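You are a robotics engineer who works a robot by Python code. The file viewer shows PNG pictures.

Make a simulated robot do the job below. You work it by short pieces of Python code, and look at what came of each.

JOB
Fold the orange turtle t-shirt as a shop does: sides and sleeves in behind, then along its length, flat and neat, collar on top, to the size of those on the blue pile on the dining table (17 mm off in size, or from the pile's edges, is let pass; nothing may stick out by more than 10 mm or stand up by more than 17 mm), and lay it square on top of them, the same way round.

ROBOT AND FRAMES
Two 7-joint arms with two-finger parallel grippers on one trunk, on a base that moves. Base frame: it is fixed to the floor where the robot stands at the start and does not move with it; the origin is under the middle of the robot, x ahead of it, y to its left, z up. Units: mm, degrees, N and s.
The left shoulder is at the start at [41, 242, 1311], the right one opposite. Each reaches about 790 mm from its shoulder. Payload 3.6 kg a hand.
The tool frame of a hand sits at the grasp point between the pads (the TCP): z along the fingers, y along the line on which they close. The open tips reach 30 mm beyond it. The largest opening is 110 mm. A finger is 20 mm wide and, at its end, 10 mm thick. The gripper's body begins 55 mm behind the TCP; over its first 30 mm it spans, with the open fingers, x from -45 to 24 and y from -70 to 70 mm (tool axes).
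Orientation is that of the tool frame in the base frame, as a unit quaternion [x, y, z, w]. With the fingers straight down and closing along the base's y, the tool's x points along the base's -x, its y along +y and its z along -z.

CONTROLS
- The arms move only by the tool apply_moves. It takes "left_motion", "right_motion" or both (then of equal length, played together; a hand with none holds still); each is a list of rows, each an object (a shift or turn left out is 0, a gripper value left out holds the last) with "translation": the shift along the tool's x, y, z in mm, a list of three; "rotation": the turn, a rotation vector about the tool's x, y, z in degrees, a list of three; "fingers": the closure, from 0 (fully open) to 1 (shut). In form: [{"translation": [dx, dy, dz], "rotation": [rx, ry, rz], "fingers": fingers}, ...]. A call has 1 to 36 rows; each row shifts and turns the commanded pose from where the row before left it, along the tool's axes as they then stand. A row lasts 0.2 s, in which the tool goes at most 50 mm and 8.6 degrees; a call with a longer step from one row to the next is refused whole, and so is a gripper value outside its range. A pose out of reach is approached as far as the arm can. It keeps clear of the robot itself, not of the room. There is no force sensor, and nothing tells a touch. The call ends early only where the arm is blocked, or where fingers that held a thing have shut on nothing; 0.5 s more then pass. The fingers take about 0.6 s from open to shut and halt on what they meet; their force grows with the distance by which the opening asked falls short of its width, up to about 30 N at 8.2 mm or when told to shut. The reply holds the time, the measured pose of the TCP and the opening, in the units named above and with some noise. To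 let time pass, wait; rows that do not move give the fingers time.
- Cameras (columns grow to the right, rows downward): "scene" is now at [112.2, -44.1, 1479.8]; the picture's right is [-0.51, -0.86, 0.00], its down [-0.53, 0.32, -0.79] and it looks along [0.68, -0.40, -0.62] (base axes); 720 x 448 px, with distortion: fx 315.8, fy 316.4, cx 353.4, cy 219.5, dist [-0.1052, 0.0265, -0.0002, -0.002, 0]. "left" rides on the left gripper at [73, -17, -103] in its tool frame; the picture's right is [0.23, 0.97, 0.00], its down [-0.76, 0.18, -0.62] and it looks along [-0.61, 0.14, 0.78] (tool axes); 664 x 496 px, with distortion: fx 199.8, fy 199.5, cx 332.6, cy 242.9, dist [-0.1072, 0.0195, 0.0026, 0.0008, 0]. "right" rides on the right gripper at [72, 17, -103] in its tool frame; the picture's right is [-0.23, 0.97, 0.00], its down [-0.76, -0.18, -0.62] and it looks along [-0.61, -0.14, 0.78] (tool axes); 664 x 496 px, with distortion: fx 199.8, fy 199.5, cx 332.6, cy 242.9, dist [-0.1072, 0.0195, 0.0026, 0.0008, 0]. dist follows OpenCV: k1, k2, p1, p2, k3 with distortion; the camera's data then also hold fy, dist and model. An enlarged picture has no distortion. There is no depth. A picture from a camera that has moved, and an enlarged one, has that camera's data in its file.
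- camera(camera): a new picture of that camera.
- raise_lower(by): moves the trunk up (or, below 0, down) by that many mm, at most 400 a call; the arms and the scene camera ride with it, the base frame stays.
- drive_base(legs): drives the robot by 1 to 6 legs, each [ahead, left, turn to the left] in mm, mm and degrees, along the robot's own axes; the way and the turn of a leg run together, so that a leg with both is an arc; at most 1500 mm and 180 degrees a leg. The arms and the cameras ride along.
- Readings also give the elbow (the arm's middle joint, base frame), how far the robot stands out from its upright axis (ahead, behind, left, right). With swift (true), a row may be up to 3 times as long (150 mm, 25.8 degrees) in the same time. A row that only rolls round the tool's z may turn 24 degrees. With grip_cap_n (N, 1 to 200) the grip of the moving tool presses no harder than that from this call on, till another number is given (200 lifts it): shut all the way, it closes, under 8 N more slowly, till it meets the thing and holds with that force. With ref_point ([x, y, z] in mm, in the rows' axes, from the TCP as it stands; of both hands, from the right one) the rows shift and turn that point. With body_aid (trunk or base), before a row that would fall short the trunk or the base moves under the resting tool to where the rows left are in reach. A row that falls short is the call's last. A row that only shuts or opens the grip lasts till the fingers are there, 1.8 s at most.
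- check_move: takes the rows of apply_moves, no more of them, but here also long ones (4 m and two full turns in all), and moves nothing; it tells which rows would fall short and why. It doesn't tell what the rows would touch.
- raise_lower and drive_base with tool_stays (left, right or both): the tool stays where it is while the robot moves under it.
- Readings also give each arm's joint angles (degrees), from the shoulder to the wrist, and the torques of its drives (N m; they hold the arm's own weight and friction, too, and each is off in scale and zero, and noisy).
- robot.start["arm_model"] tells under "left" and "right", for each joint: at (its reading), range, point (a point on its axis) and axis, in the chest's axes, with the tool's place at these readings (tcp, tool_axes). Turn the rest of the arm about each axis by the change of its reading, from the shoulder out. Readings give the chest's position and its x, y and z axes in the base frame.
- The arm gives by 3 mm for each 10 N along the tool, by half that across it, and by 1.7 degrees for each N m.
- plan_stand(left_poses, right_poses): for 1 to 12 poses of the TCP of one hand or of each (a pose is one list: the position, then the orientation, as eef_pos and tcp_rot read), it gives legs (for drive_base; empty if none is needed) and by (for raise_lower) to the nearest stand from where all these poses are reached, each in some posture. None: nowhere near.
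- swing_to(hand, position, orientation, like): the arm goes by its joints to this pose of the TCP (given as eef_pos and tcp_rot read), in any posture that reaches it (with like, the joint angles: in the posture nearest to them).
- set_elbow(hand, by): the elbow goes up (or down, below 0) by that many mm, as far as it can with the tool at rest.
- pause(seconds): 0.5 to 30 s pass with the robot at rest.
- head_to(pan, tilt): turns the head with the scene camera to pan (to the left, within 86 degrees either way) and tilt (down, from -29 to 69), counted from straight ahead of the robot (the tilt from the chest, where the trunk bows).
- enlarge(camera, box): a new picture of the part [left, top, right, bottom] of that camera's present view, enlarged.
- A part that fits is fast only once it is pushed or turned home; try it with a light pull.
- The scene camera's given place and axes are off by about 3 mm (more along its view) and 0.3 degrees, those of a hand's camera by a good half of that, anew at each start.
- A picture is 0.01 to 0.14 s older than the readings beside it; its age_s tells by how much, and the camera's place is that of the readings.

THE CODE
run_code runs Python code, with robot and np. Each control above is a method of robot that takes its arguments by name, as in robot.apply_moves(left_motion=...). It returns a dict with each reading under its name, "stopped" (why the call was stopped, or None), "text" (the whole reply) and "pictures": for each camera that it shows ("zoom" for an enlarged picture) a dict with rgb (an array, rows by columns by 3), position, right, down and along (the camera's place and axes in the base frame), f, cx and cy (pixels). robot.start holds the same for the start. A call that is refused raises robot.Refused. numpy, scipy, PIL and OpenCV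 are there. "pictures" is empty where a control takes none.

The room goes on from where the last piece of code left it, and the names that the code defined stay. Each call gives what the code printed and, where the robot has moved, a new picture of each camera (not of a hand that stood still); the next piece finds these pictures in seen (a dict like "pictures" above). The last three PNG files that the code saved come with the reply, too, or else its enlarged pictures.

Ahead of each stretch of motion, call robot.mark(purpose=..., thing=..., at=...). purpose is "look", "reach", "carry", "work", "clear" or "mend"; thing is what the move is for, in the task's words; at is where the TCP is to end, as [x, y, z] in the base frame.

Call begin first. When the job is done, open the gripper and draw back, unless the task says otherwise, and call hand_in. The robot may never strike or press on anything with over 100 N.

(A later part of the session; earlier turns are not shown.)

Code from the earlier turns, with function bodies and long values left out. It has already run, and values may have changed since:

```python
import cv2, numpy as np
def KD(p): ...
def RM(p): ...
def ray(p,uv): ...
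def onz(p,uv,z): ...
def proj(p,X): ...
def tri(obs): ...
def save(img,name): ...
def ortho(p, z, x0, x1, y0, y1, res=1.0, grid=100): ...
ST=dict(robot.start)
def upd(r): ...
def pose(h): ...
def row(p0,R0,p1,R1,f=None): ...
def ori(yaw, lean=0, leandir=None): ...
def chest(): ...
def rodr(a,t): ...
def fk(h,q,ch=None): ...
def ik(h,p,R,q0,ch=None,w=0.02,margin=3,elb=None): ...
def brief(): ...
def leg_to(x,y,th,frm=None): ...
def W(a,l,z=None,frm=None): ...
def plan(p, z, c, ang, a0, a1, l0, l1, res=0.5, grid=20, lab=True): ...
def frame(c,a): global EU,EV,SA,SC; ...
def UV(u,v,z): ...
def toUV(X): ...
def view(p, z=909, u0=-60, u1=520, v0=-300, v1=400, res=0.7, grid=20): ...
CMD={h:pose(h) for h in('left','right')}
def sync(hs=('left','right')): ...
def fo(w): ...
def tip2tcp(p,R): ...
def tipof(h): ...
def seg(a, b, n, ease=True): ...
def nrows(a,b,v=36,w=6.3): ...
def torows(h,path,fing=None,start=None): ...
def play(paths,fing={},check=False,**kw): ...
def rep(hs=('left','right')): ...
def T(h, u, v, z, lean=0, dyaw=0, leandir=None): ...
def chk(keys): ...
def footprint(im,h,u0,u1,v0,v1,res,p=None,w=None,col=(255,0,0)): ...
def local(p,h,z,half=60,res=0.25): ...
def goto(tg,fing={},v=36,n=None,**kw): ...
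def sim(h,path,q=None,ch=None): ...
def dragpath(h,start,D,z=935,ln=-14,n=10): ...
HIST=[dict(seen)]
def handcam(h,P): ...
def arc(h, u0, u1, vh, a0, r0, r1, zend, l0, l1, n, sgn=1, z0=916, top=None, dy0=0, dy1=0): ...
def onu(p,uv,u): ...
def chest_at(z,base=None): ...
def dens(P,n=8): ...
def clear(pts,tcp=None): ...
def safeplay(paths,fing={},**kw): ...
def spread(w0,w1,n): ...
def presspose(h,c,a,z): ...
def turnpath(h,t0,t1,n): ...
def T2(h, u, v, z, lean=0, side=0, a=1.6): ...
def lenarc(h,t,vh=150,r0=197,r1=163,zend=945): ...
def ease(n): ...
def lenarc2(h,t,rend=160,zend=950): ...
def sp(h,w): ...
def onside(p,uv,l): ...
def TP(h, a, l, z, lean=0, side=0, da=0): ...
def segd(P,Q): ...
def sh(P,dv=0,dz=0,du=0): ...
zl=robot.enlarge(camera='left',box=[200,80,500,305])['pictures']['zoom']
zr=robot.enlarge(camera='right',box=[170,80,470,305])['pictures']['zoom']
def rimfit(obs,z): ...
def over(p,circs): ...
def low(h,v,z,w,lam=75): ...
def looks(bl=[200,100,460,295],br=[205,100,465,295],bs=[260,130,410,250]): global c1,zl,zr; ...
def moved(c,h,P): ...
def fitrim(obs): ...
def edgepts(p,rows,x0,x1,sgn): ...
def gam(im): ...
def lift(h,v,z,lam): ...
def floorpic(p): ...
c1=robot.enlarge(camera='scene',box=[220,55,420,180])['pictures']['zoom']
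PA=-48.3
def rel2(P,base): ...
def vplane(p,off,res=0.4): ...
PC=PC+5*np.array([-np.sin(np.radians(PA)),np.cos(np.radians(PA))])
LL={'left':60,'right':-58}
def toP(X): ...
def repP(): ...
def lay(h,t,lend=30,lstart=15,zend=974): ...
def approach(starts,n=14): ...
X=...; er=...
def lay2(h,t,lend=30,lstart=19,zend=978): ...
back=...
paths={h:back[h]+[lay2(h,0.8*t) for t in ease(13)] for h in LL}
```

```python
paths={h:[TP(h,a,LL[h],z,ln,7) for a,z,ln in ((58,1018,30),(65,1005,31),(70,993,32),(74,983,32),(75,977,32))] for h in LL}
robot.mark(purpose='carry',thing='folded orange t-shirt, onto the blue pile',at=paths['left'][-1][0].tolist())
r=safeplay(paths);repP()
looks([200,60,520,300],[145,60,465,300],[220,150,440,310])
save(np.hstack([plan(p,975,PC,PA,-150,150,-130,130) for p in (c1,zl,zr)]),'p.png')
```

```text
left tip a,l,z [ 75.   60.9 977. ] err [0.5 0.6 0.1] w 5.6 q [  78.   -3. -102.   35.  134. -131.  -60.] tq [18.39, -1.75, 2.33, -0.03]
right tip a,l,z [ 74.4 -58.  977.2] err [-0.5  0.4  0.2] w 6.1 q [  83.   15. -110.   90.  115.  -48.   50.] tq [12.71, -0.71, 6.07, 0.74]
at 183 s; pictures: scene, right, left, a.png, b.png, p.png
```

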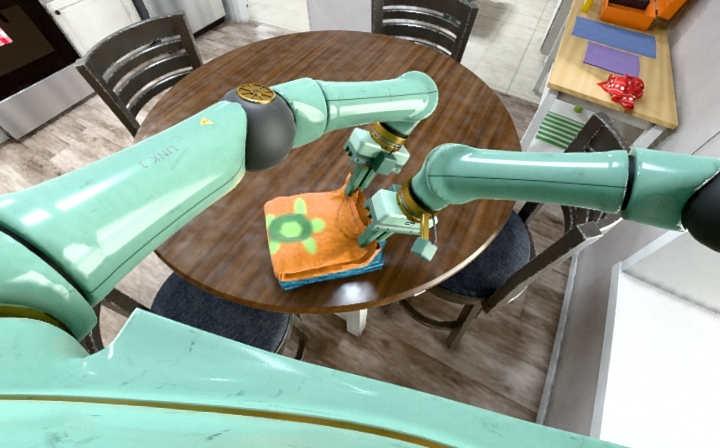

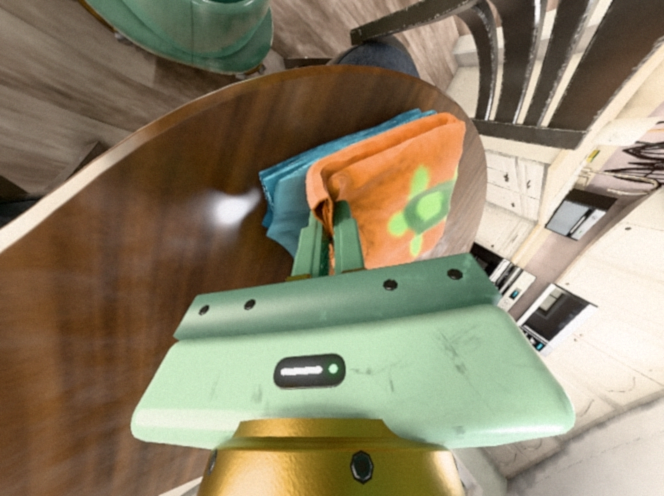

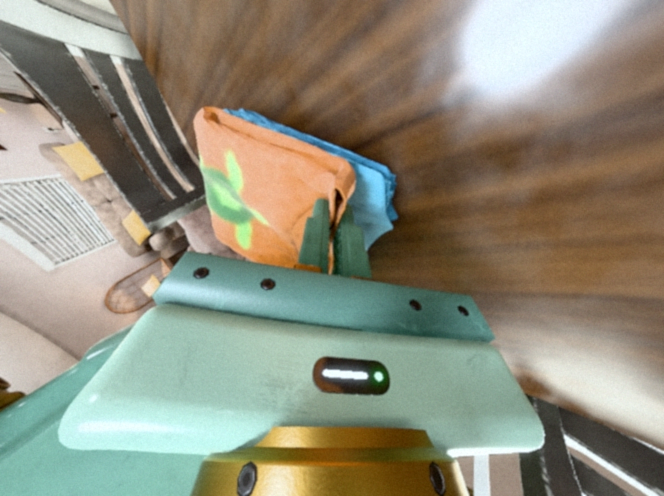

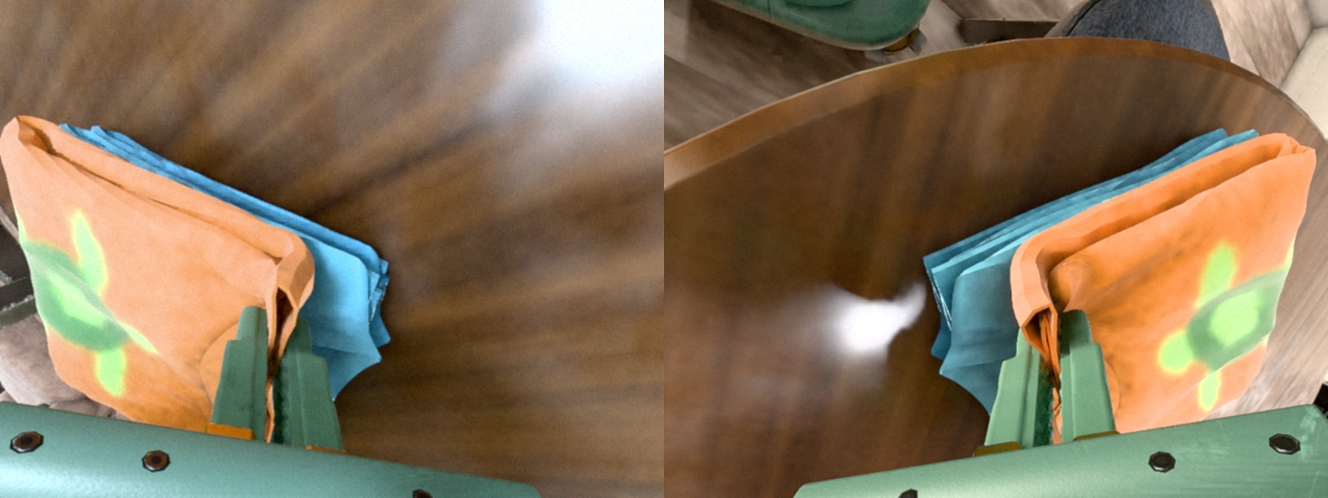

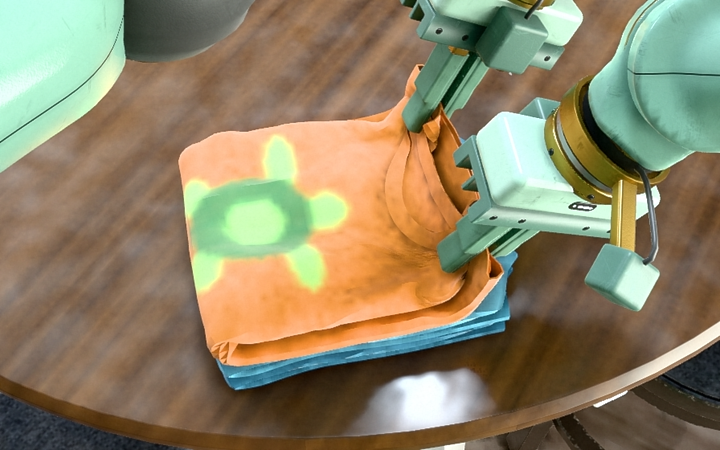

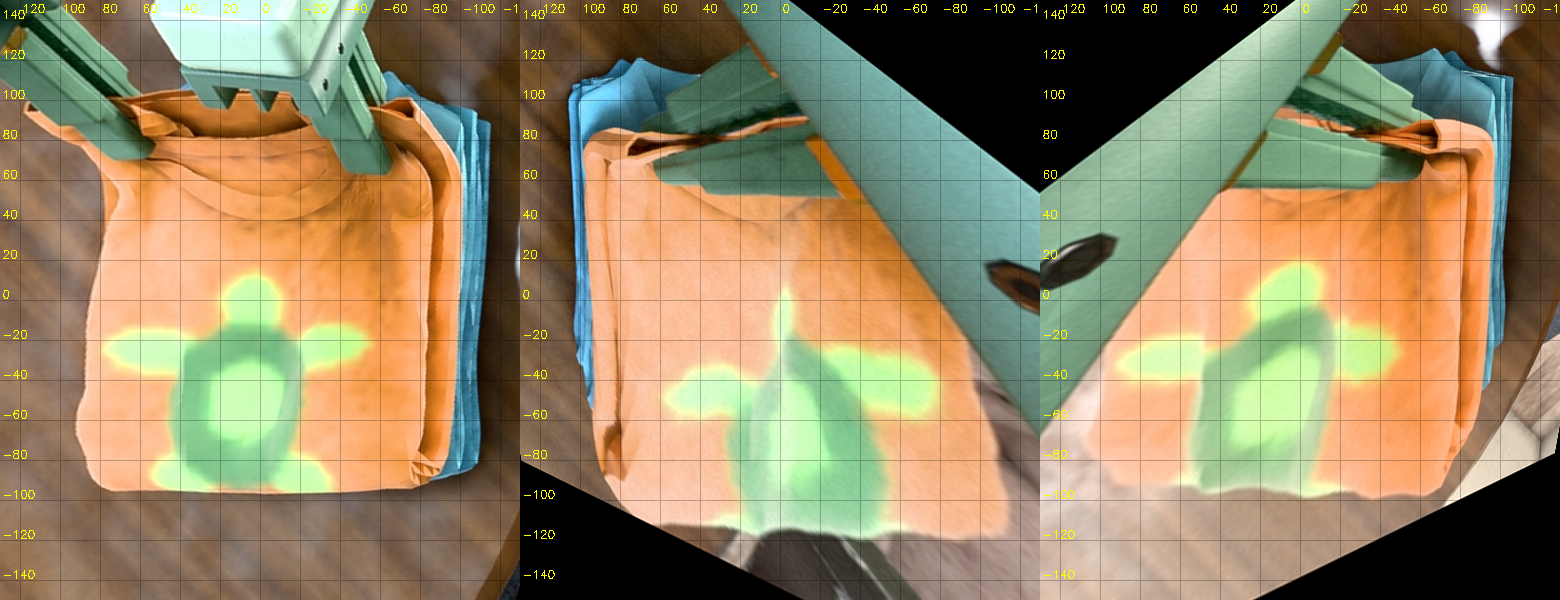

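```python
repP()
looks([0,0,664,496],[0,0,664,496],[220,150,440,310])
```

```text
left tip a,l,z [ 75.   60.9 977. ] err [0.5 0.6 0.1] w 5.6 q [  78.   -3. -102.   35.  134. -131.  -60.] tq [18.39, -1.75, 2.33, -0.03]
right tip a,l,z [ 74.4 -58.  977.2] err [-0.5  0.4  0.2] w 6.1 q [  83.   15. -110.   90.  115.  -48.   50.] tq [12.71, -0.71, 6.07, 0.74]
at 187 s; pictures: a.png, b.png
```

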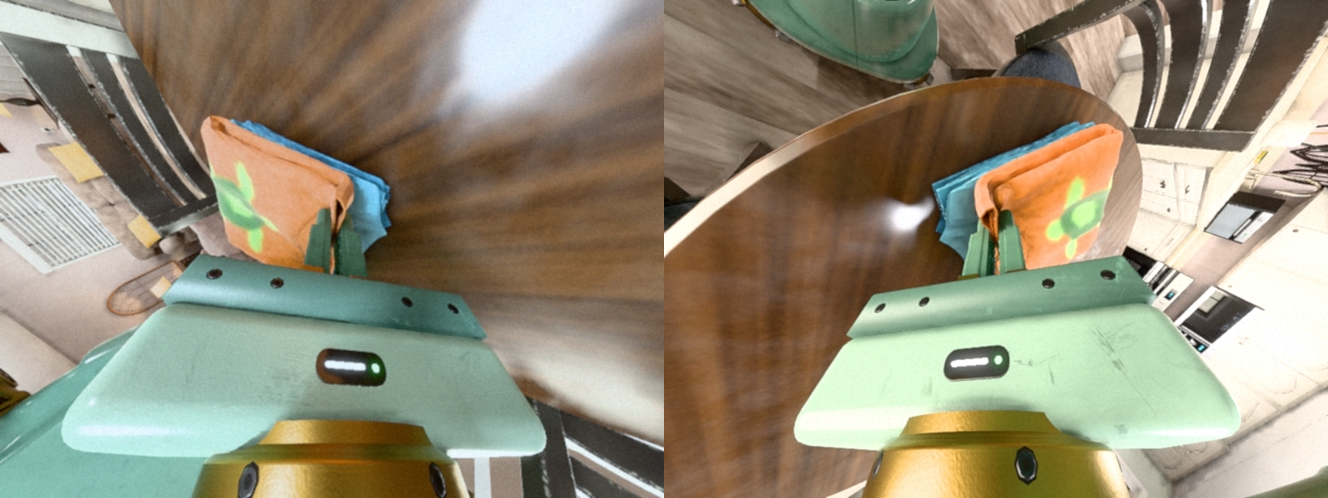

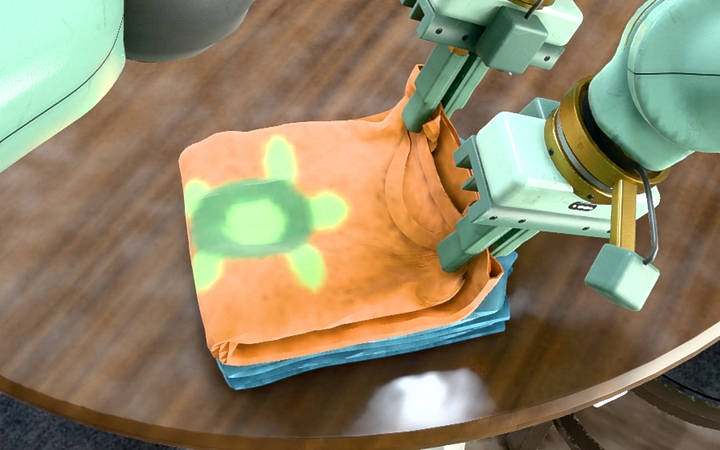

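```python
looks([190,100,410,290],[255,100,475,290],[250,160,410,300])
repP()
for h in LL:
    for (a,z,lean) in [(95,978,5),(93,978,10),(90,978,15)]:
        print(h,a,z,lean,sim(h,[TP(h,a,LL[h],z,lean,7)]))
```

```text
left tip a,l,z [ 75.   60.9 977. ] err [0.5 0.6 0.1] w 5.6 q [  78.   -3. -102.   35.  134. -131.  -60.] tq [18.39, -1.75, 2.33, -0.03]
right tip a,l,z [ 74.4 -58.  977.2] err [-0.5  0.4  0.2] w 6.1 q [  83.   15. -110.   90.  115.  -48.   50.] tq [12.71, -0.71, 6.07, 0.74]
left 95 978 5 [(array([  76.1,   19. ,  -88.4,   69.2,  116. , -105.1,  -65.6]), np.float64(0.0989505460269367), array([[ 267. , -935.2, 1334.2],
       [ 254. , -868.5, 1334.2],
       [ 331.2, -822.2, 1308.9],
       [ 526.1, -739.3, 1247.9],
       [ 613.3, -775.4, 1226.6],
       [ 761.5, -899.4, 1195.5],
       [ 753.3, -900.3, 1141.1]]))]
left 93 978 10 [(array([  77.6,   15.4,  -91.2,   64.2,  119.6, -109.6,  -64. ]), np.float64(0.08739312896195998), array([[ 267. , -935.2, 1334.2],
       [ 254. , -868.5, 1334.2],
       [ 334.6, -827.3, 1310.7],
       [ 535.5, -757.4, 1253.1],
       [ 623.1, -791.3, 1230.2],
       [ 772.7, -912. , 1193. ],
       [ 761.4, -909.4, 1139.3]]))]
left 90 978 15 [(array([  78.7,   11.7,  -93.9,   58.8,  123.3, -114.2,  -62.6]), np.float64(0.07474259007017288), array([[ 267. , -935.2, 1334.2],
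       [ 254. , -868.5, 1334.2],
       [ 337.5, -832.8, 1312. ],
       [ 543.3, -776.4, 1256.7],
       [ 631.4, -807.6, 1232.2],
       [ 783.1, -923.7, 1188.9],
       [ 768.7, -917.6, 1136.2]]))]
right 95 978 5 [(array([  97.1,    0.7, -121.1,   92.3,  105.3,  -59.6,   77.6]), np.float64(0.06698722074478773), array([[  334. , -1276.1,  1334.3],
       [  347.1, -1342.8,  1334.3],
       [  438.8, -1326.1,  1341.4],
       [  649.7, -1262.1,  1343. ],
       [  663.8, -1178.3,  1296.9],
       [  633.4, -1013.6,  1195.5],
       [  635.1, -1005.6,  1141.1]]))]
right 93 978 10 [(array([  95.1,    4.1, -119.3,   92.6,  105.8,  -56.7,   73.1]), np.float64(0.05995254285424929), array([[  334. , -1276.1,  1334.3],
       [  347.1, -1342.8,  1334.3],
       [  439.8, -1331.4,  1338.1],
       [  653.9, -1279.3,  1333.1],
       [  670.5, -1195.1,  1288.7],
       [  644.6, -1026.2,  1193. ],
       [  643.2, -1014.7,  1139.3]]))]
right 90 978 15 [(array([  93. ,    7. , -117.5,   92.6,  107. ,  -54. ,   68.2]), np.float64(0.05045545660466699), array([[  334. , -1276.1,  1334.3],
       [  347.1, -1342.8,  1334.3],
       [  440.4, -1336.2,  1334.6],
       [  656.4, -1294.8,  1322.1],
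       [  675.7, -1210.4,  1279.2],
       [  655. , -1037.8,  1188.9],
       [  650.5, -1022.9,  1136.2]]))]
at 189 s; pictures: a.png, b.png
```

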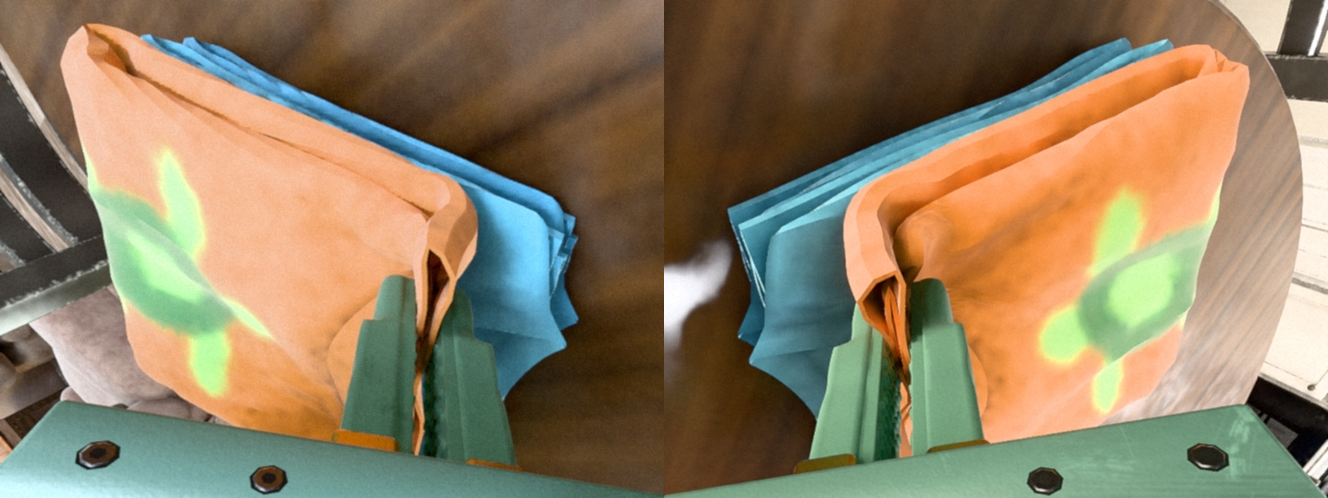

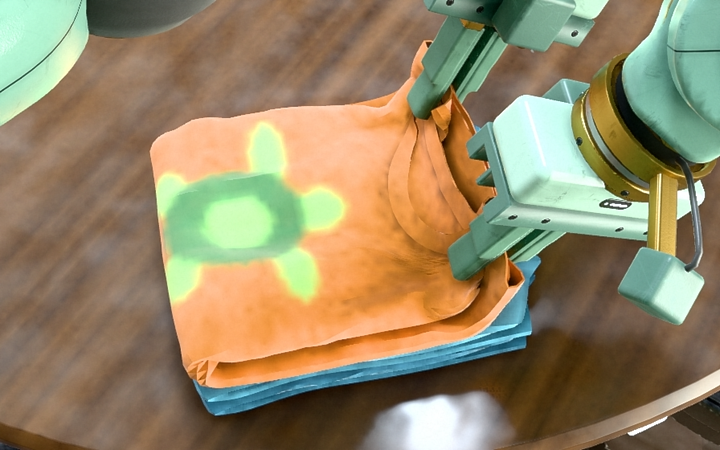

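```python
n=6;paths={h:[] for h in LL};ff=[]
for t in np.arange(1,n+1)/n:
    w=6+(46-6)*t;le=32-22*t
    a=72.5+w/2*np.cos(np.radians(le));z=978.8+0.7*t-w/2*np.sin(np.radians(le))
    for h in LL: paths[h].append(TP(h,a,LL[h],z,le,7))
    ff.append(fo(min(46,w+5)))
    print(round(a,1),round(z,1),round(le,1),round(w,1))
robot.mark(purpose='clear',thing='orange turtle t-shirt',at=[float(x) for x in paths['right'][-1][0]])
safeplay(paths,{h:ff for h in LL})
repP()
looks([190,100,410,290],[255,100,475,290],[250,160,410,300])
```

```text
78.1 975.9 28.3 12.7
81.3 975.0 24.7 19.3
84.6 974.5 21.0 26.0
88.1 974.4 17.3 32.7
91.6 974.7 13.7 39.3
95.2 975.5 10.0 46.0
left tip a,l,z [ 95.6  60.8 975.9] err [0.8 0.1 0.4] w 44.5 q [  78.   15.  -92.   64.  120. -108.  -65.] tq [18.1, -1.3, 5.06, 1.11]
right tip a,l,z [ 95.3 -58.5 974.9] err [-0.5 -0.4 -0.6] w 44.1 q [  96.    3. -121.   93.  106.  -54.   73.] tq [13.39, 0.55, 6.13, -0.6]
at 192 s; pictures: scene, right, left, a.png, b.png
```

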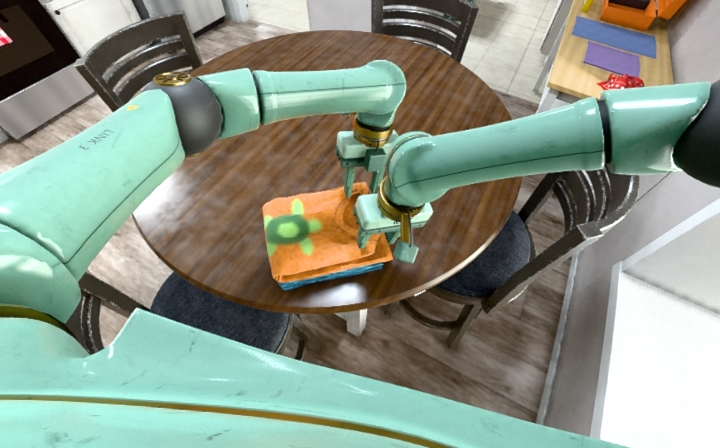

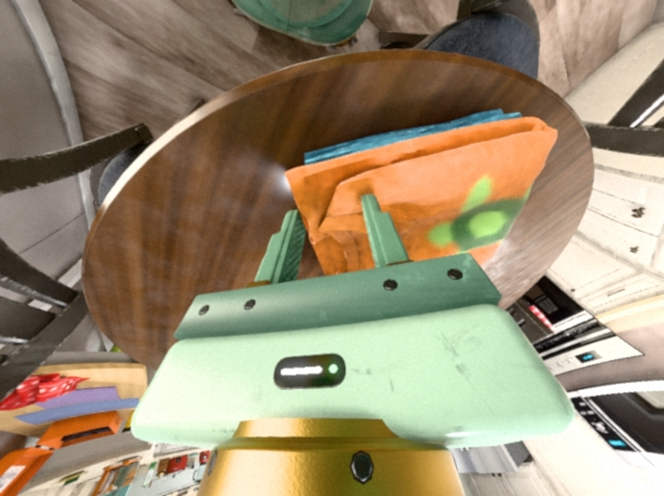

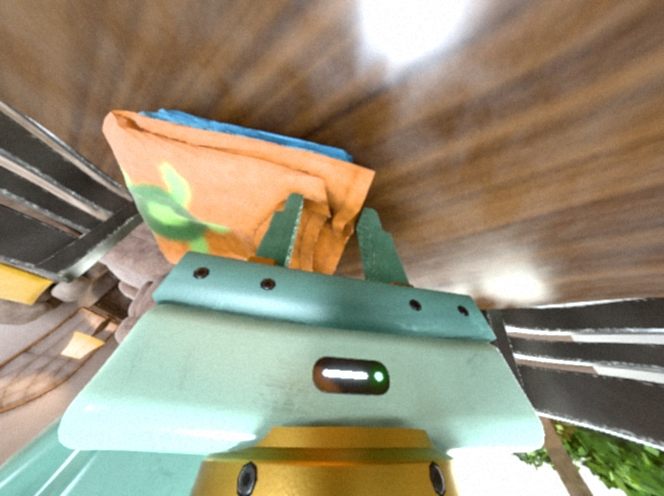

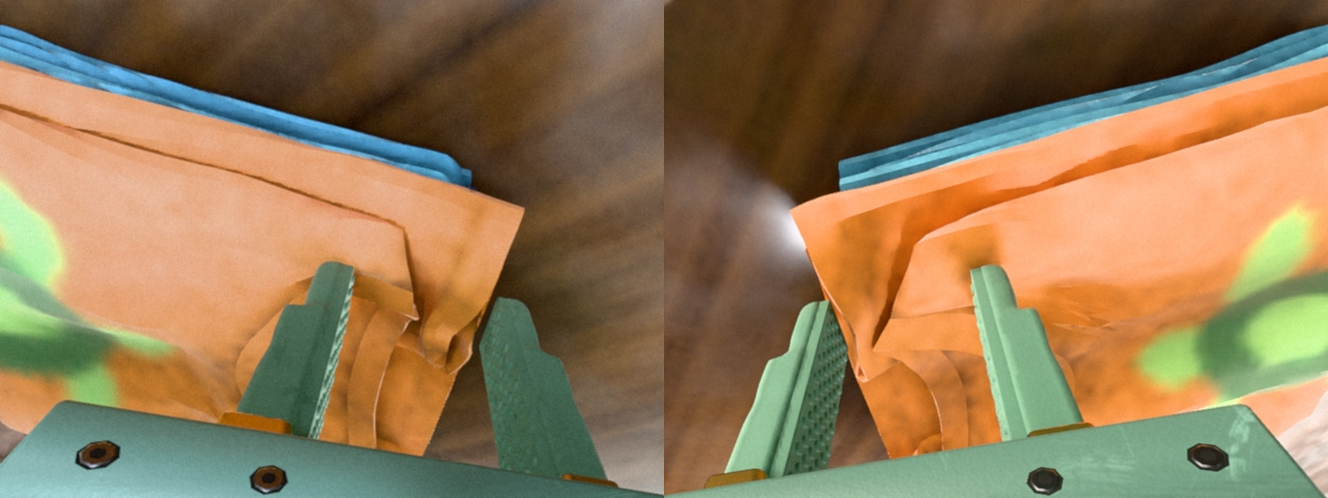

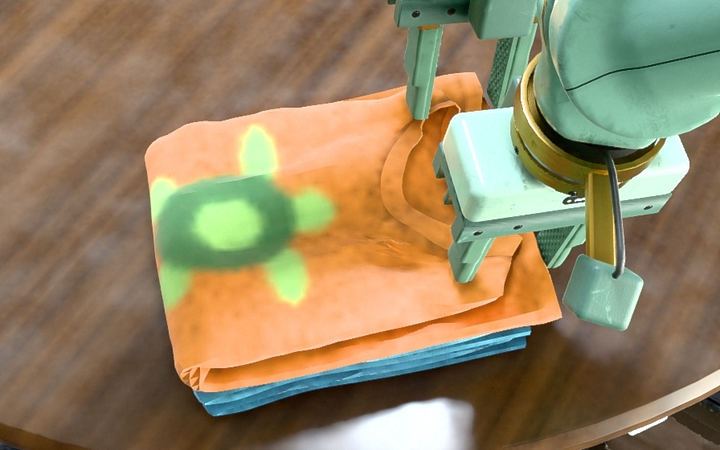

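```python
pts={'R hem':[(c1,(562,320)),(zr,(127,209))],'R sh':[(c1,(503,293)),(zr,(253,240))],'L hem':[(c1,(476,72)),(zl,(524,207))],'L collar':[(c1,(459,104)),(zl,(416,318))],'R collar':[(c1,(522,238)),(zr,(226,320))],
'blue R bot':[(c1,(526,349)),(zr,(176,161))]}
for k,o in pts.items():
    X,e=tri(o);print(k,toP(X)[0].round(1),e)
print('Lsh',toP(onz(zl,[(404,226)],978)))
ims=[plan(c1,975,PC,PA,-130,150,-120,120,res=0.5)]
fl=robot.enlarge(camera='left',box=[90,90,410,330])['pictures']['zoom'];fr=robot.enlarge(camera='right',box=[260,90,580,330])['pictures']['zoom']
ims+= [plan(fl,975,PC,PA,-130,150,-120,120,res=0.5),plan(fr,975,PC,PA,-130,150,-120,120,res=0.5)]
save(np.hstack(ims),'a.png');save(np.hstack([fl['rgb'],fr['rgb']]),'b.png')
c2=robot.enlarge(camera='scene',box=[320,170,410,280])['pictures']['zoom'];save(c2['rgb'],'c.png')
```

```text
R hem [127.1 -78.6 921.8] [2.6, 2.6]
R sh [ 87.8 -77.5 972.5] [1.1, 1.1]
L hem [120.5  92.4 961.7] [2.9, 2.9]
L collar [ 98.2  55.2 979.7] [2.0, 2.0]
R collar [104.4 -56.  983.4] [3.3, 3.3]
blue R bot [104.7 -81.4 898.2] [2.4, 2.4]
Lsh [[ 86.1  84.1 978. ]]
at 194 s; pictures: a.png, b.png, c.png
```

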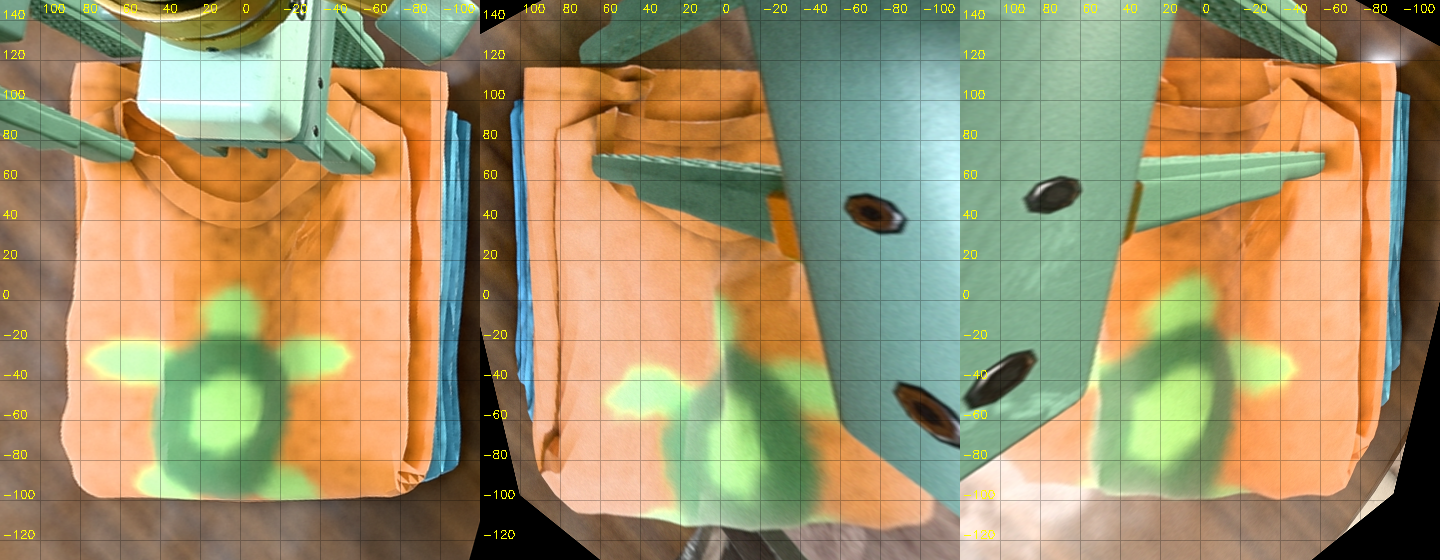

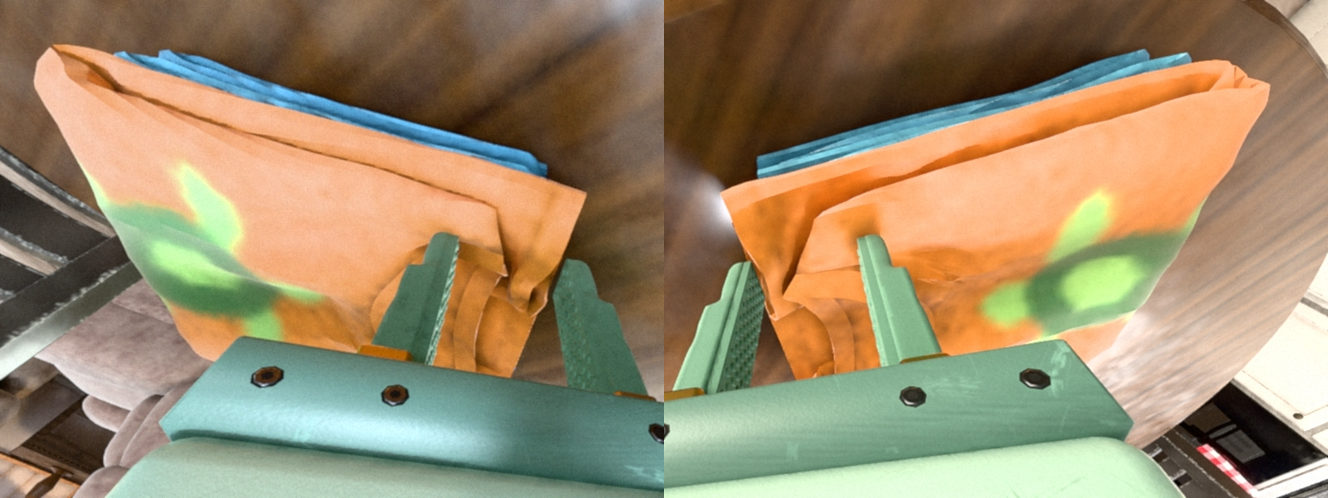

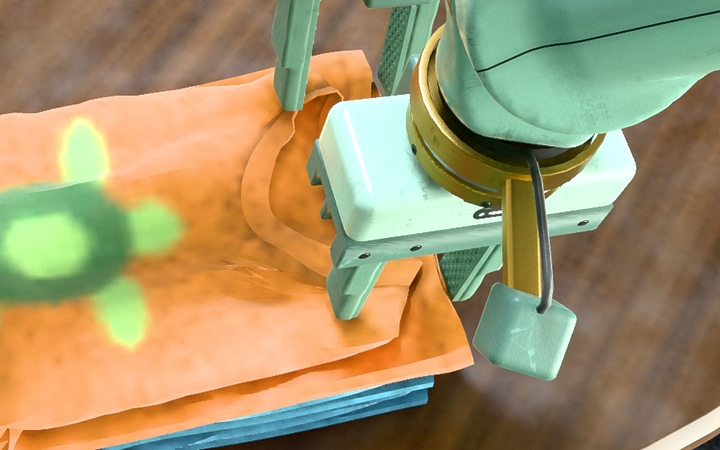

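```python
pts={'L flip':[(c1,(256,125)),(fl,(183,165))],'R flip':[(c1,(297,303)),(fr,(440,191))],'head':[(c1,(334,210)),(fr,(319,303))],'head2':[(c1,(334,210)),(fl,(322,298))],'head3':[(fr,(319,303)),(fl,(322,298))],
'centre':[(c1,(229,225)),(fr,(439,283))]}
for k,o in pts.items():
    X,e=tri(o);print(k,toP(X)[0].round(1),e)
for p in (c1,fl,fr): print(toP(p['position']))
tl=robot.enlarge(camera='left',box=[95,100,255,275])['pictures']['zoom'];tr=robot.enlarge(camera='right',box=[410,105,570,275])['pictures']['zoom']
ts=robot.enlarge(camera='scene',box=[255,185,345,290])['pictures']['zoom']
save(np.hstack([gam(tl['rgb'],1.5) if 0 else tl['rgb'],tr['rgb']]),'a.png');save(ts['rgb'],'b.png')
print(tl['rgb'].shape,tr['rgb'].shape,ts['rgb'].shape)
```

```text
L flip [-29.3  67.1 990. ] [2.9, 2.9]
R flip [-26.3 -57.4 984.4] [2.4, 2.4]
head [  7.7   5.7 969.6] [1.6, 1.6]
head2 [  5.    0.8 976. ] [1.7, 1.7]
head3 [  7.7   3.2 975.7] [3.7, 3.7]
centre [-54.5   7.2 978.6] [2.5, 2.5]
[[ -21.9 -329.5 1478.1]]
[[ 101.9  148.  1101.8]]
[[  99.4 -145.7 1099.3]]
(498, 664, 3) (498, 664, 3) (450, 720, 3)
at 194 s; pictures: a.png, b.png
```

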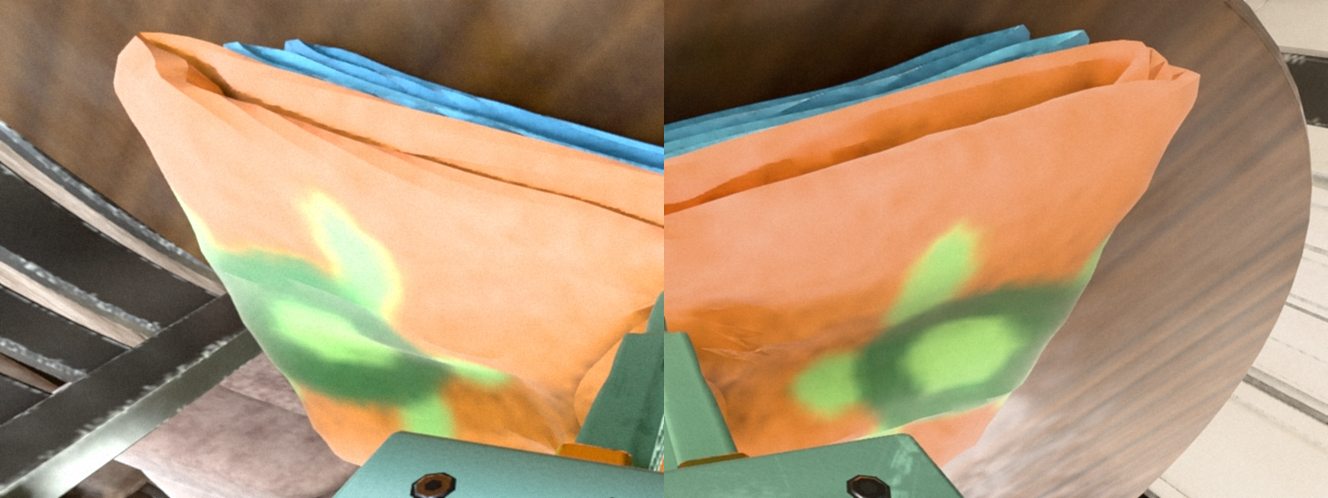

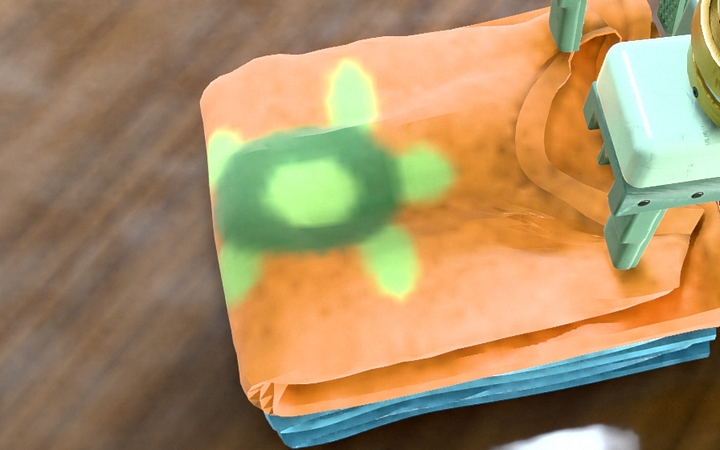

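```python
robot.mark(purpose='work',thing='orange turtle t-shirt',at=[float(x) for x in TP('right',106,LL['right'],969.5,10,7)[0]])
wp=[(95.4,972.5),(96,970),(98.5,969.5),(102,969.5),(106,969.5)]
paths={h:[TP(h,a,LL[h],z,10,7) for a,z in wp] for h in LL}
P0=dict(c1=c1,zl=zl,zr=zr,fl=fl,fr=fr)
safeplay(paths)
repP()
def views(z=975,name='a.png'):
    global c1,fl,fr
    c1=robot.enlarge(camera='scene',box=[250,160,410,300])['pictures']['zoom']
    fl=robot.enlarge(camera='left',box=[80,90,400,330])['pictures']['zoom'];fr=robot.enlarge(camera='right',box=[265,90,585,330])['pictures']['zoom']
    save(np.hstack([plan(p,z,PC,PA,-130,150,-120,120,res=0.5) for p in (c1,fl,fr)]),'a.png');save(np.hstack([fl['rgb'],fr['rgb']]),'b.png');save(c1['rgb'],'c.png')
views()
```

```text
left tip a,l,z [106.4  60.3 969.7] err [ 0.3 -0.2  0.2] w 44.5 q [  78.   12.  -92.   60.  119. -108.  -66.] tq [17.46, -2.26, 4.67, 0.92]
right tip a,l,z [105.8 -57.6 969.5] err [ 0.   0.5 -0. ] w 44.3 q [  96.    5. -122.   92.  106.  -54.   71.] tq [13.39, 0.26, 5.92, -0.25]
at 195 s; pictures: scene, right, left, a.png, b.png, c.png
```

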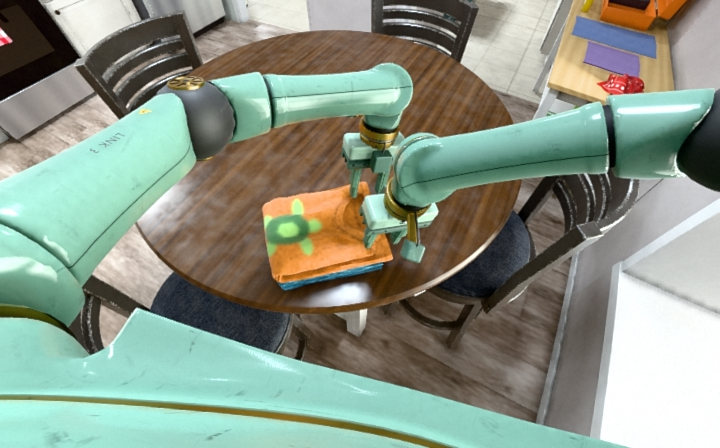

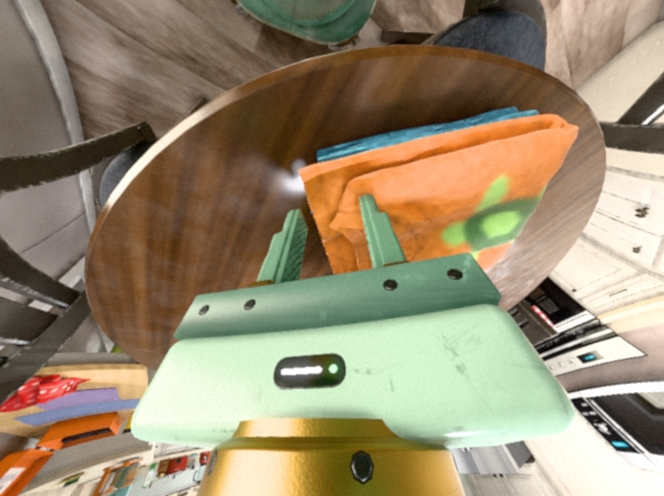

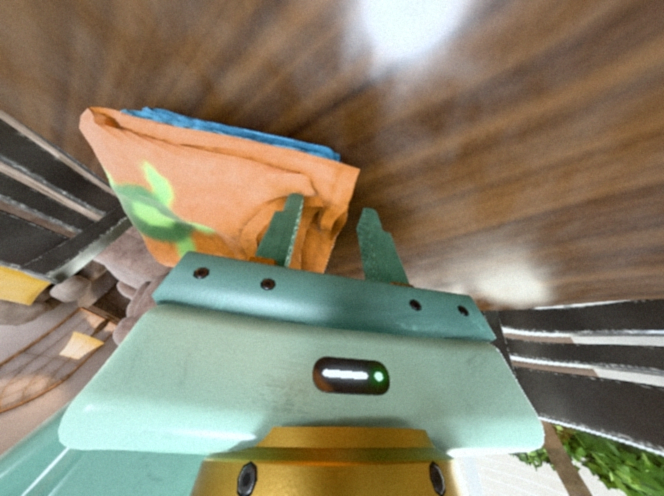

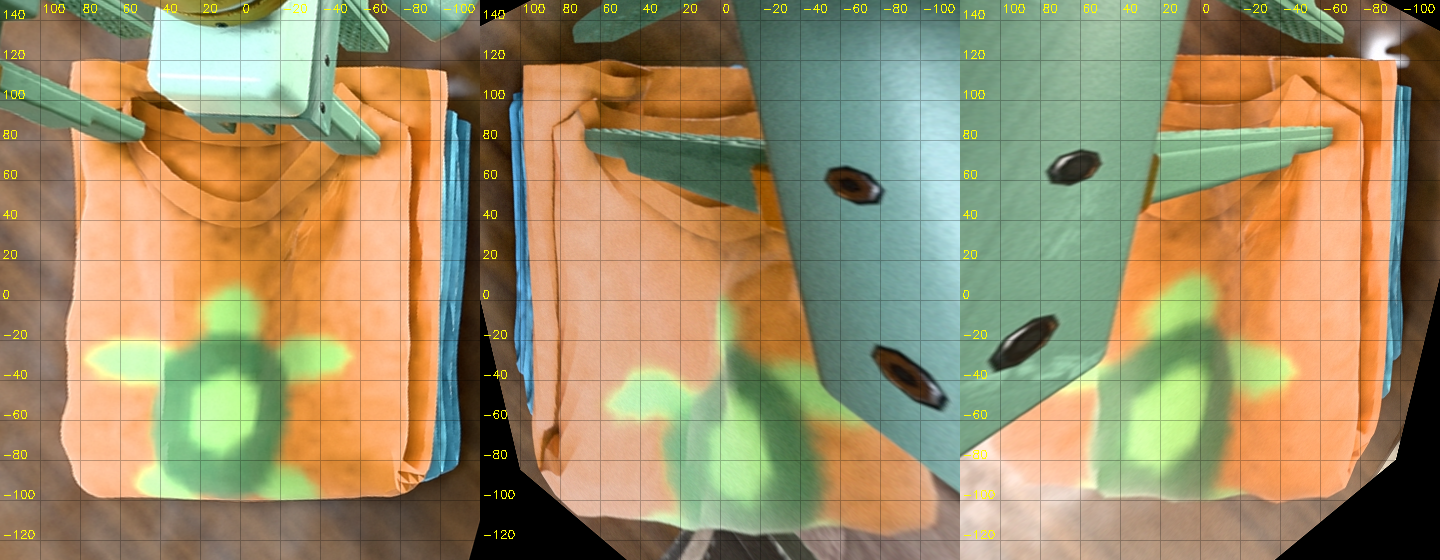

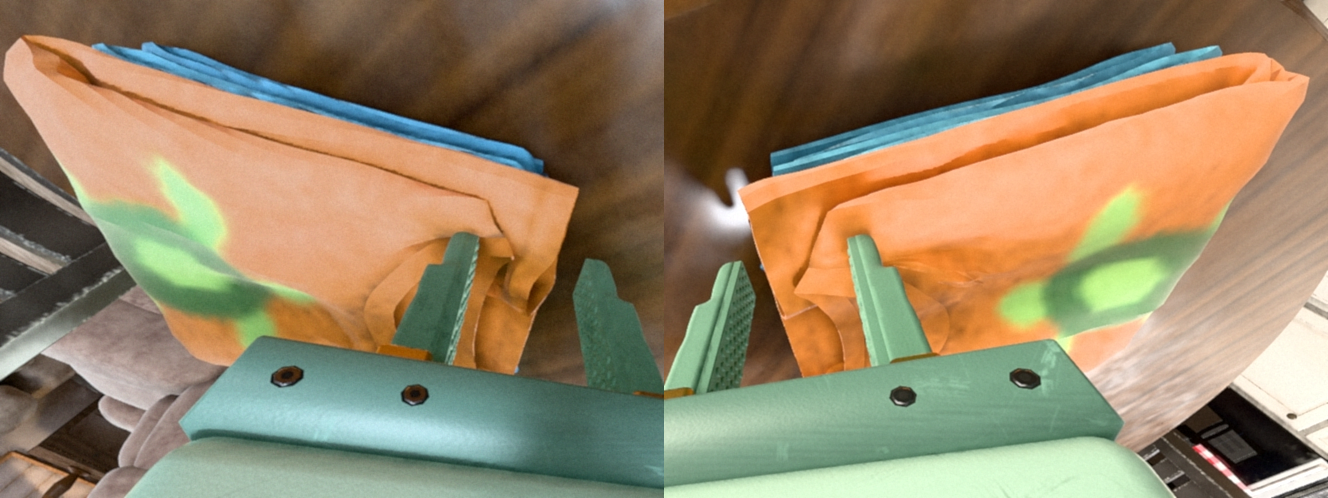

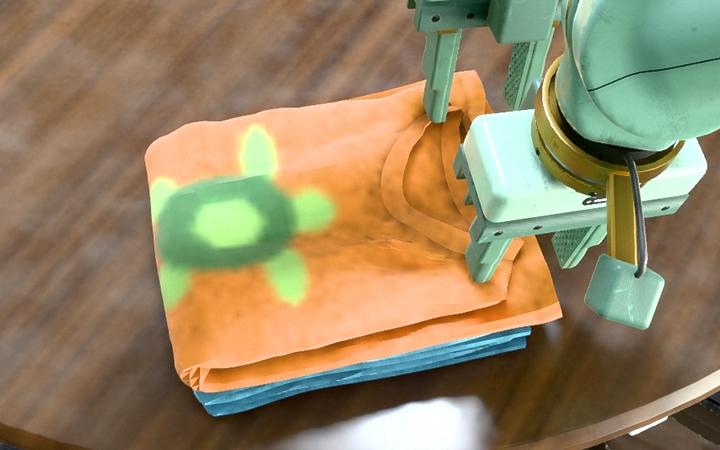

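```python
zl=robot.enlarge(camera='left',box=[260,150,390,280])['pictures']['zoom'];zr=robot.enlarge(camera='right',box=[275,150,405,280])['pictures']['zoom']
c2=robot.enlarge(camera='scene',box=[330,215,410,275])['pictures']['zoom'];c3=robot.enlarge(camera='scene',box=[325,172,385,217])['pictures']['zoom']
def big(p,s=1.5): return cv2.resize(p['rgb'],None,fx=s,fy=s,interpolation=cv2.INTER_CUBIC)
save(big(zl),'a.png');save(big(zr),'b.png');save(np.hstack([c3['rgb'],c2['rgb']]),'c.png')
```

```text
at 195 s; pictures: a.png, b.png, c.png
```

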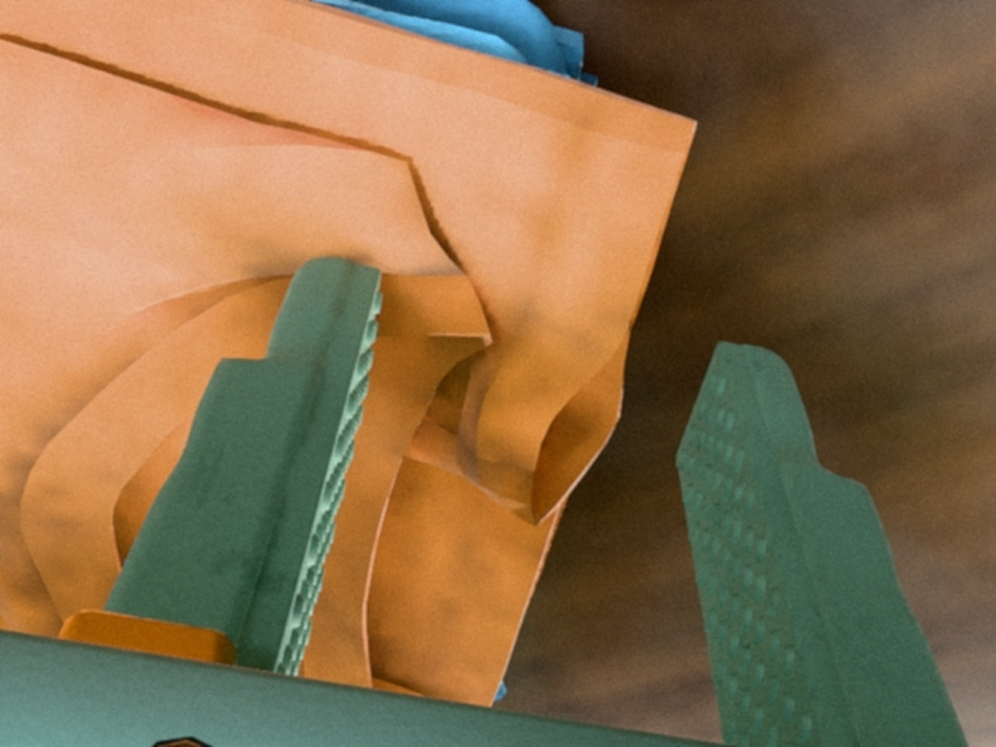

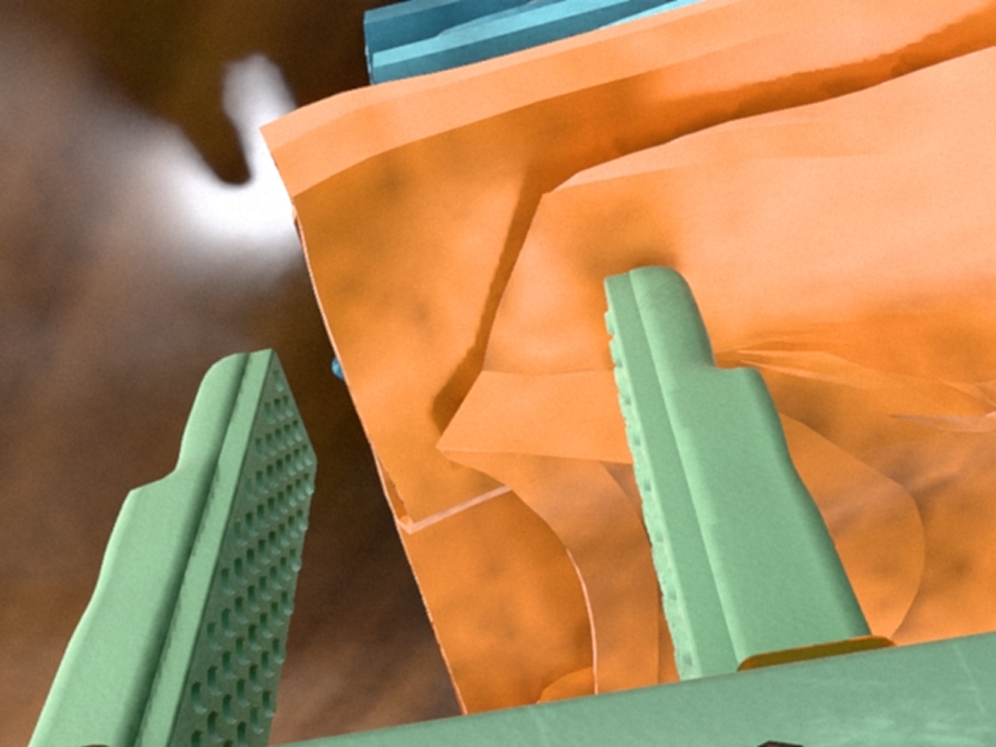

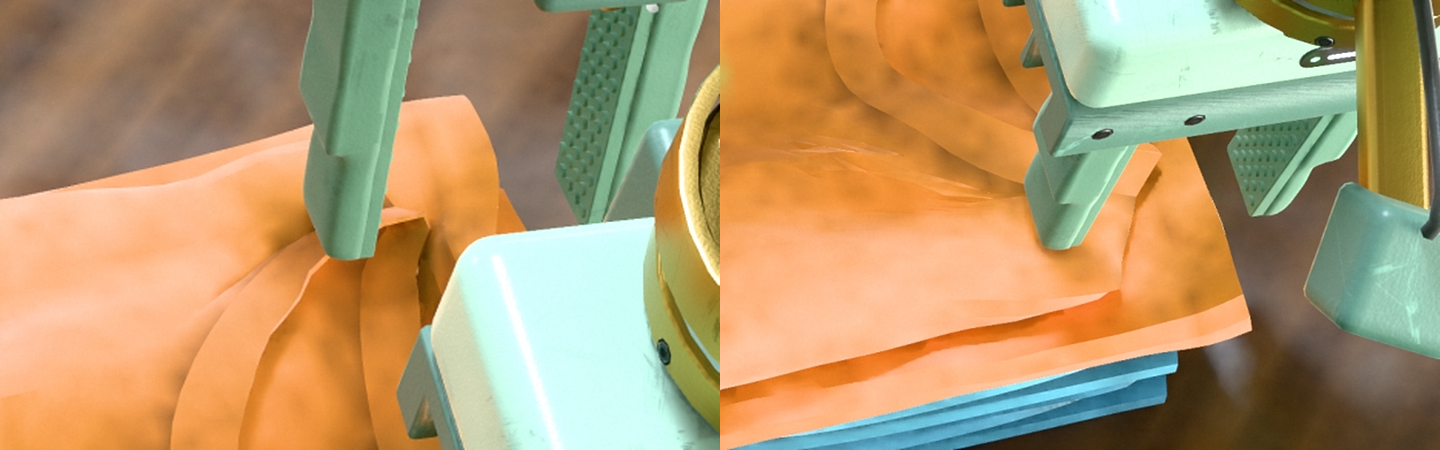

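```python
Lp=np.array([(411,158),(432,235),(466,274),(491,341),(696,122),(627,345),(537,523),(378,270)])/1.5
Rp=np.array([(544,194),(510,280),(483,371),(438,448),(261,128),(340,370),(410,530),(607,277)])/1.5
for z in (968,974,980):
    print(z,'L',toP(onz(zl,Lp,z))[:,:2].round(0).tolist())
    print(z,'R',toP(onz(zr,Rp,z))[:,:2].round(0).tolist())
for k,o in {'Lcollar':[(c3,(428,219)),(zl,Lp[3])],'Lhem':[(c3,(463,96)),(zl,Lp[4])],'Rcollar':[(c2,(440,155)),(zr,Rp[3])],'Rsh':[(c2,(401,289)),(zr,Rp[0])],'Rhem':[(c2,(531,329)),(zr,Rp[4])],
   'Lfar tip':[(c3,(582,222)),(zl,np.array((678,458))/1.5)],'Rfar tip':[(c2,(532,215)),(zr,np.array((272,350))/1.5)]}.items():
    X,e=tri(o);print(k,toP(X)[0].round(1),e)
for h,zz in (('left',zl),('right',zr)):
    p,R=pose(h);w=ST[h+'_width']
    for sx in(-10,10):
        for sy in (-1,1):
            X=p+R.apply([sx,sy*w/2,30]);print(h,sx,sy,toP(X)[0].round(1),(proj(zz,X)[0]*1.5).round(0),proj(c3 if h=='left' else c2,X)[0].round(0))
```

```text
968 L [[86.0, 80.0], [90.0, 71.0], [95.0, 67.0], [101.0, 58.0], [118.0, 95.0], [119.0, 64.0], [114.0, 27.0], [83.0, 63.0]]
968 R [[91.0, -76.0], [97.0, -65.0], [104.0, -53.0], [113.0, -42.0], [121.0, -94.0], [122.0, -60.0], [121.0, -28.0], [84.0, -61.0]]
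974 L [[87.0, 83.0], [91.0, 74.0], [96.0, 70.0], [101.0, 62.0], [118.0, 98.0], [118.0, 67.0], [114.0, 32.0], [85.0, 67.0]]
974 R [[92.0, -79.0], [98.0, -69.0], [104.0, -57.0], [113.0, -47.0], [120.0, -97.0], [122.0, -64.0], [120.0, -33.0], [86.0, -65.0]]
980 L [[88.0, 87.0], [92.0, 78.0], [97.0, 74.0], [102.0, 66.0], [117.0, 100.0], [118.0, 71.0], [114.0, 38.0], [86.0, 71.0]]
980 R [[93.0, -82.0], [98.0, -73.0], [104.0, -62.0], [113.0, -52.0], [120.0, -99.0], [121.0, -68.0], [120.0, -39.0], [87.0, -69.0]]
Lcollar [102.2  58.1 969.3] [1.5, 1.5]
Lhem [120.   92.9 963.2] [1.9, 1.9]
Rcollar [111.2 -47.5 972. ] [2.5, 2.5]
Rsh [ 90.2 -77.6 966.5] [2.4, 2.4]
Rhem [123.4 -85.  940.3] [2.0, 2.0]
Lfar tip [132.4  48.4 969.5] [1.5, 1.5]
Rfar tip [128.3 -68.2 968.2] [2.1, 2.1]
left -10 -1 [ 84.6  50.4 974.7] [361. 374.] [349. 250.]
left -10 1 [128.5  50.3 967. ] [667. 435.] [553. 228.]
left 10 -1 [ 84.3  70.2 972.3] [380. 241.] [321. 184.]
left 10 1 [128.1  70.1 964.6] [711. 313.] [522. 164.]
right -10 -1 [127.8 -47.7 967. ] [327. 444.] [506. 142.]
right -10 1 [ 84.2 -47.7 974.4] [635. 383.] [342. 167.]
right 10 -1 [127.4 -67.5 964.5] [282. 322.] [529. 213.]
right 10 1 [ 83.7 -67.5 972. ] [614. 250.] [364. 240.]
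at 195 s; pictures: none, as the robot has not moved
```

```python
def NP(h,an,zn,l,w,le,side=7):
    # pose from the near finger's inner tip
    return TP(h,an+w/2*np.cos(np.radians(le)),l,zn-w/2*np.sin(np.radians(le)),le,side)
AN={'left':84,'right':87};L2={'left':62,'right':-61};WW={'left':25,'right':26}
paths={};ff={}
for h in LL:
    an,l,w=AN[h],L2[h],WW[h]
    paths[h]=[NP(h,84,982,LL[h],44.5,9),NP(h,84,990,(l+LL[h])/2,44.5,9),NP(h,an,992,l,34,11),NP(h,an,989,l,w,13),NP(h,an,982,l,w,15),NP(h,an,975.5,l,w,15),NP(h,an,971.5,l,w,15)]
    ff[h]=[fo(46),fo(46),fo(33),fo(w+1),fo(w+1),fo(w+1),fo(w+1)]
robot.mark(purpose='reach',thing='orange turtle t-shirt',at=[float(x) for x in paths['right'][-1][0]])
safeplay(paths,ff)
repP()
def close_look():
    global zl,zr,c2,c3
    zl=robot.enlarge(camera='left',box=[260,150,390,280])['pictures']['zoom'];zr=robot.enlarge(camera='right',box=[275,150,405,280])['pictures']['zoom']
    c2=robot.enlarge(camera='scene',box=[330,215,410,275])['pictures']['zoom'];c3=robot.enlarge(camera='scene',box=[325,172,385,217])['pictures']['zoom']
    save(np.hstack([zl['rgb'],zr['rgb']]),'a.png');save(np.hstack([c3['rgb'],c2['rgb']]),'b.png')
close_look()
```

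```text
left tip a,l,z [ 96.4  62.5 968.7] err [ 0.5 -0.   0.5] w 25.6 q [  78.   10.  -94.   55.  122. -113.  -65.] tq [17.59, -1.86, 3.84, 0.97]
right tip a,l,z [ 98.8 -61.2 968.4] err [-0.7  0.5  0.3] w 27.2 q [  93.    8. -119.   93.  106.  -52.   67.] tq [13.48, 0.18, 6.26, -0.27]
at 197 s; pictures: scene, right, left, a.png, b.png
```

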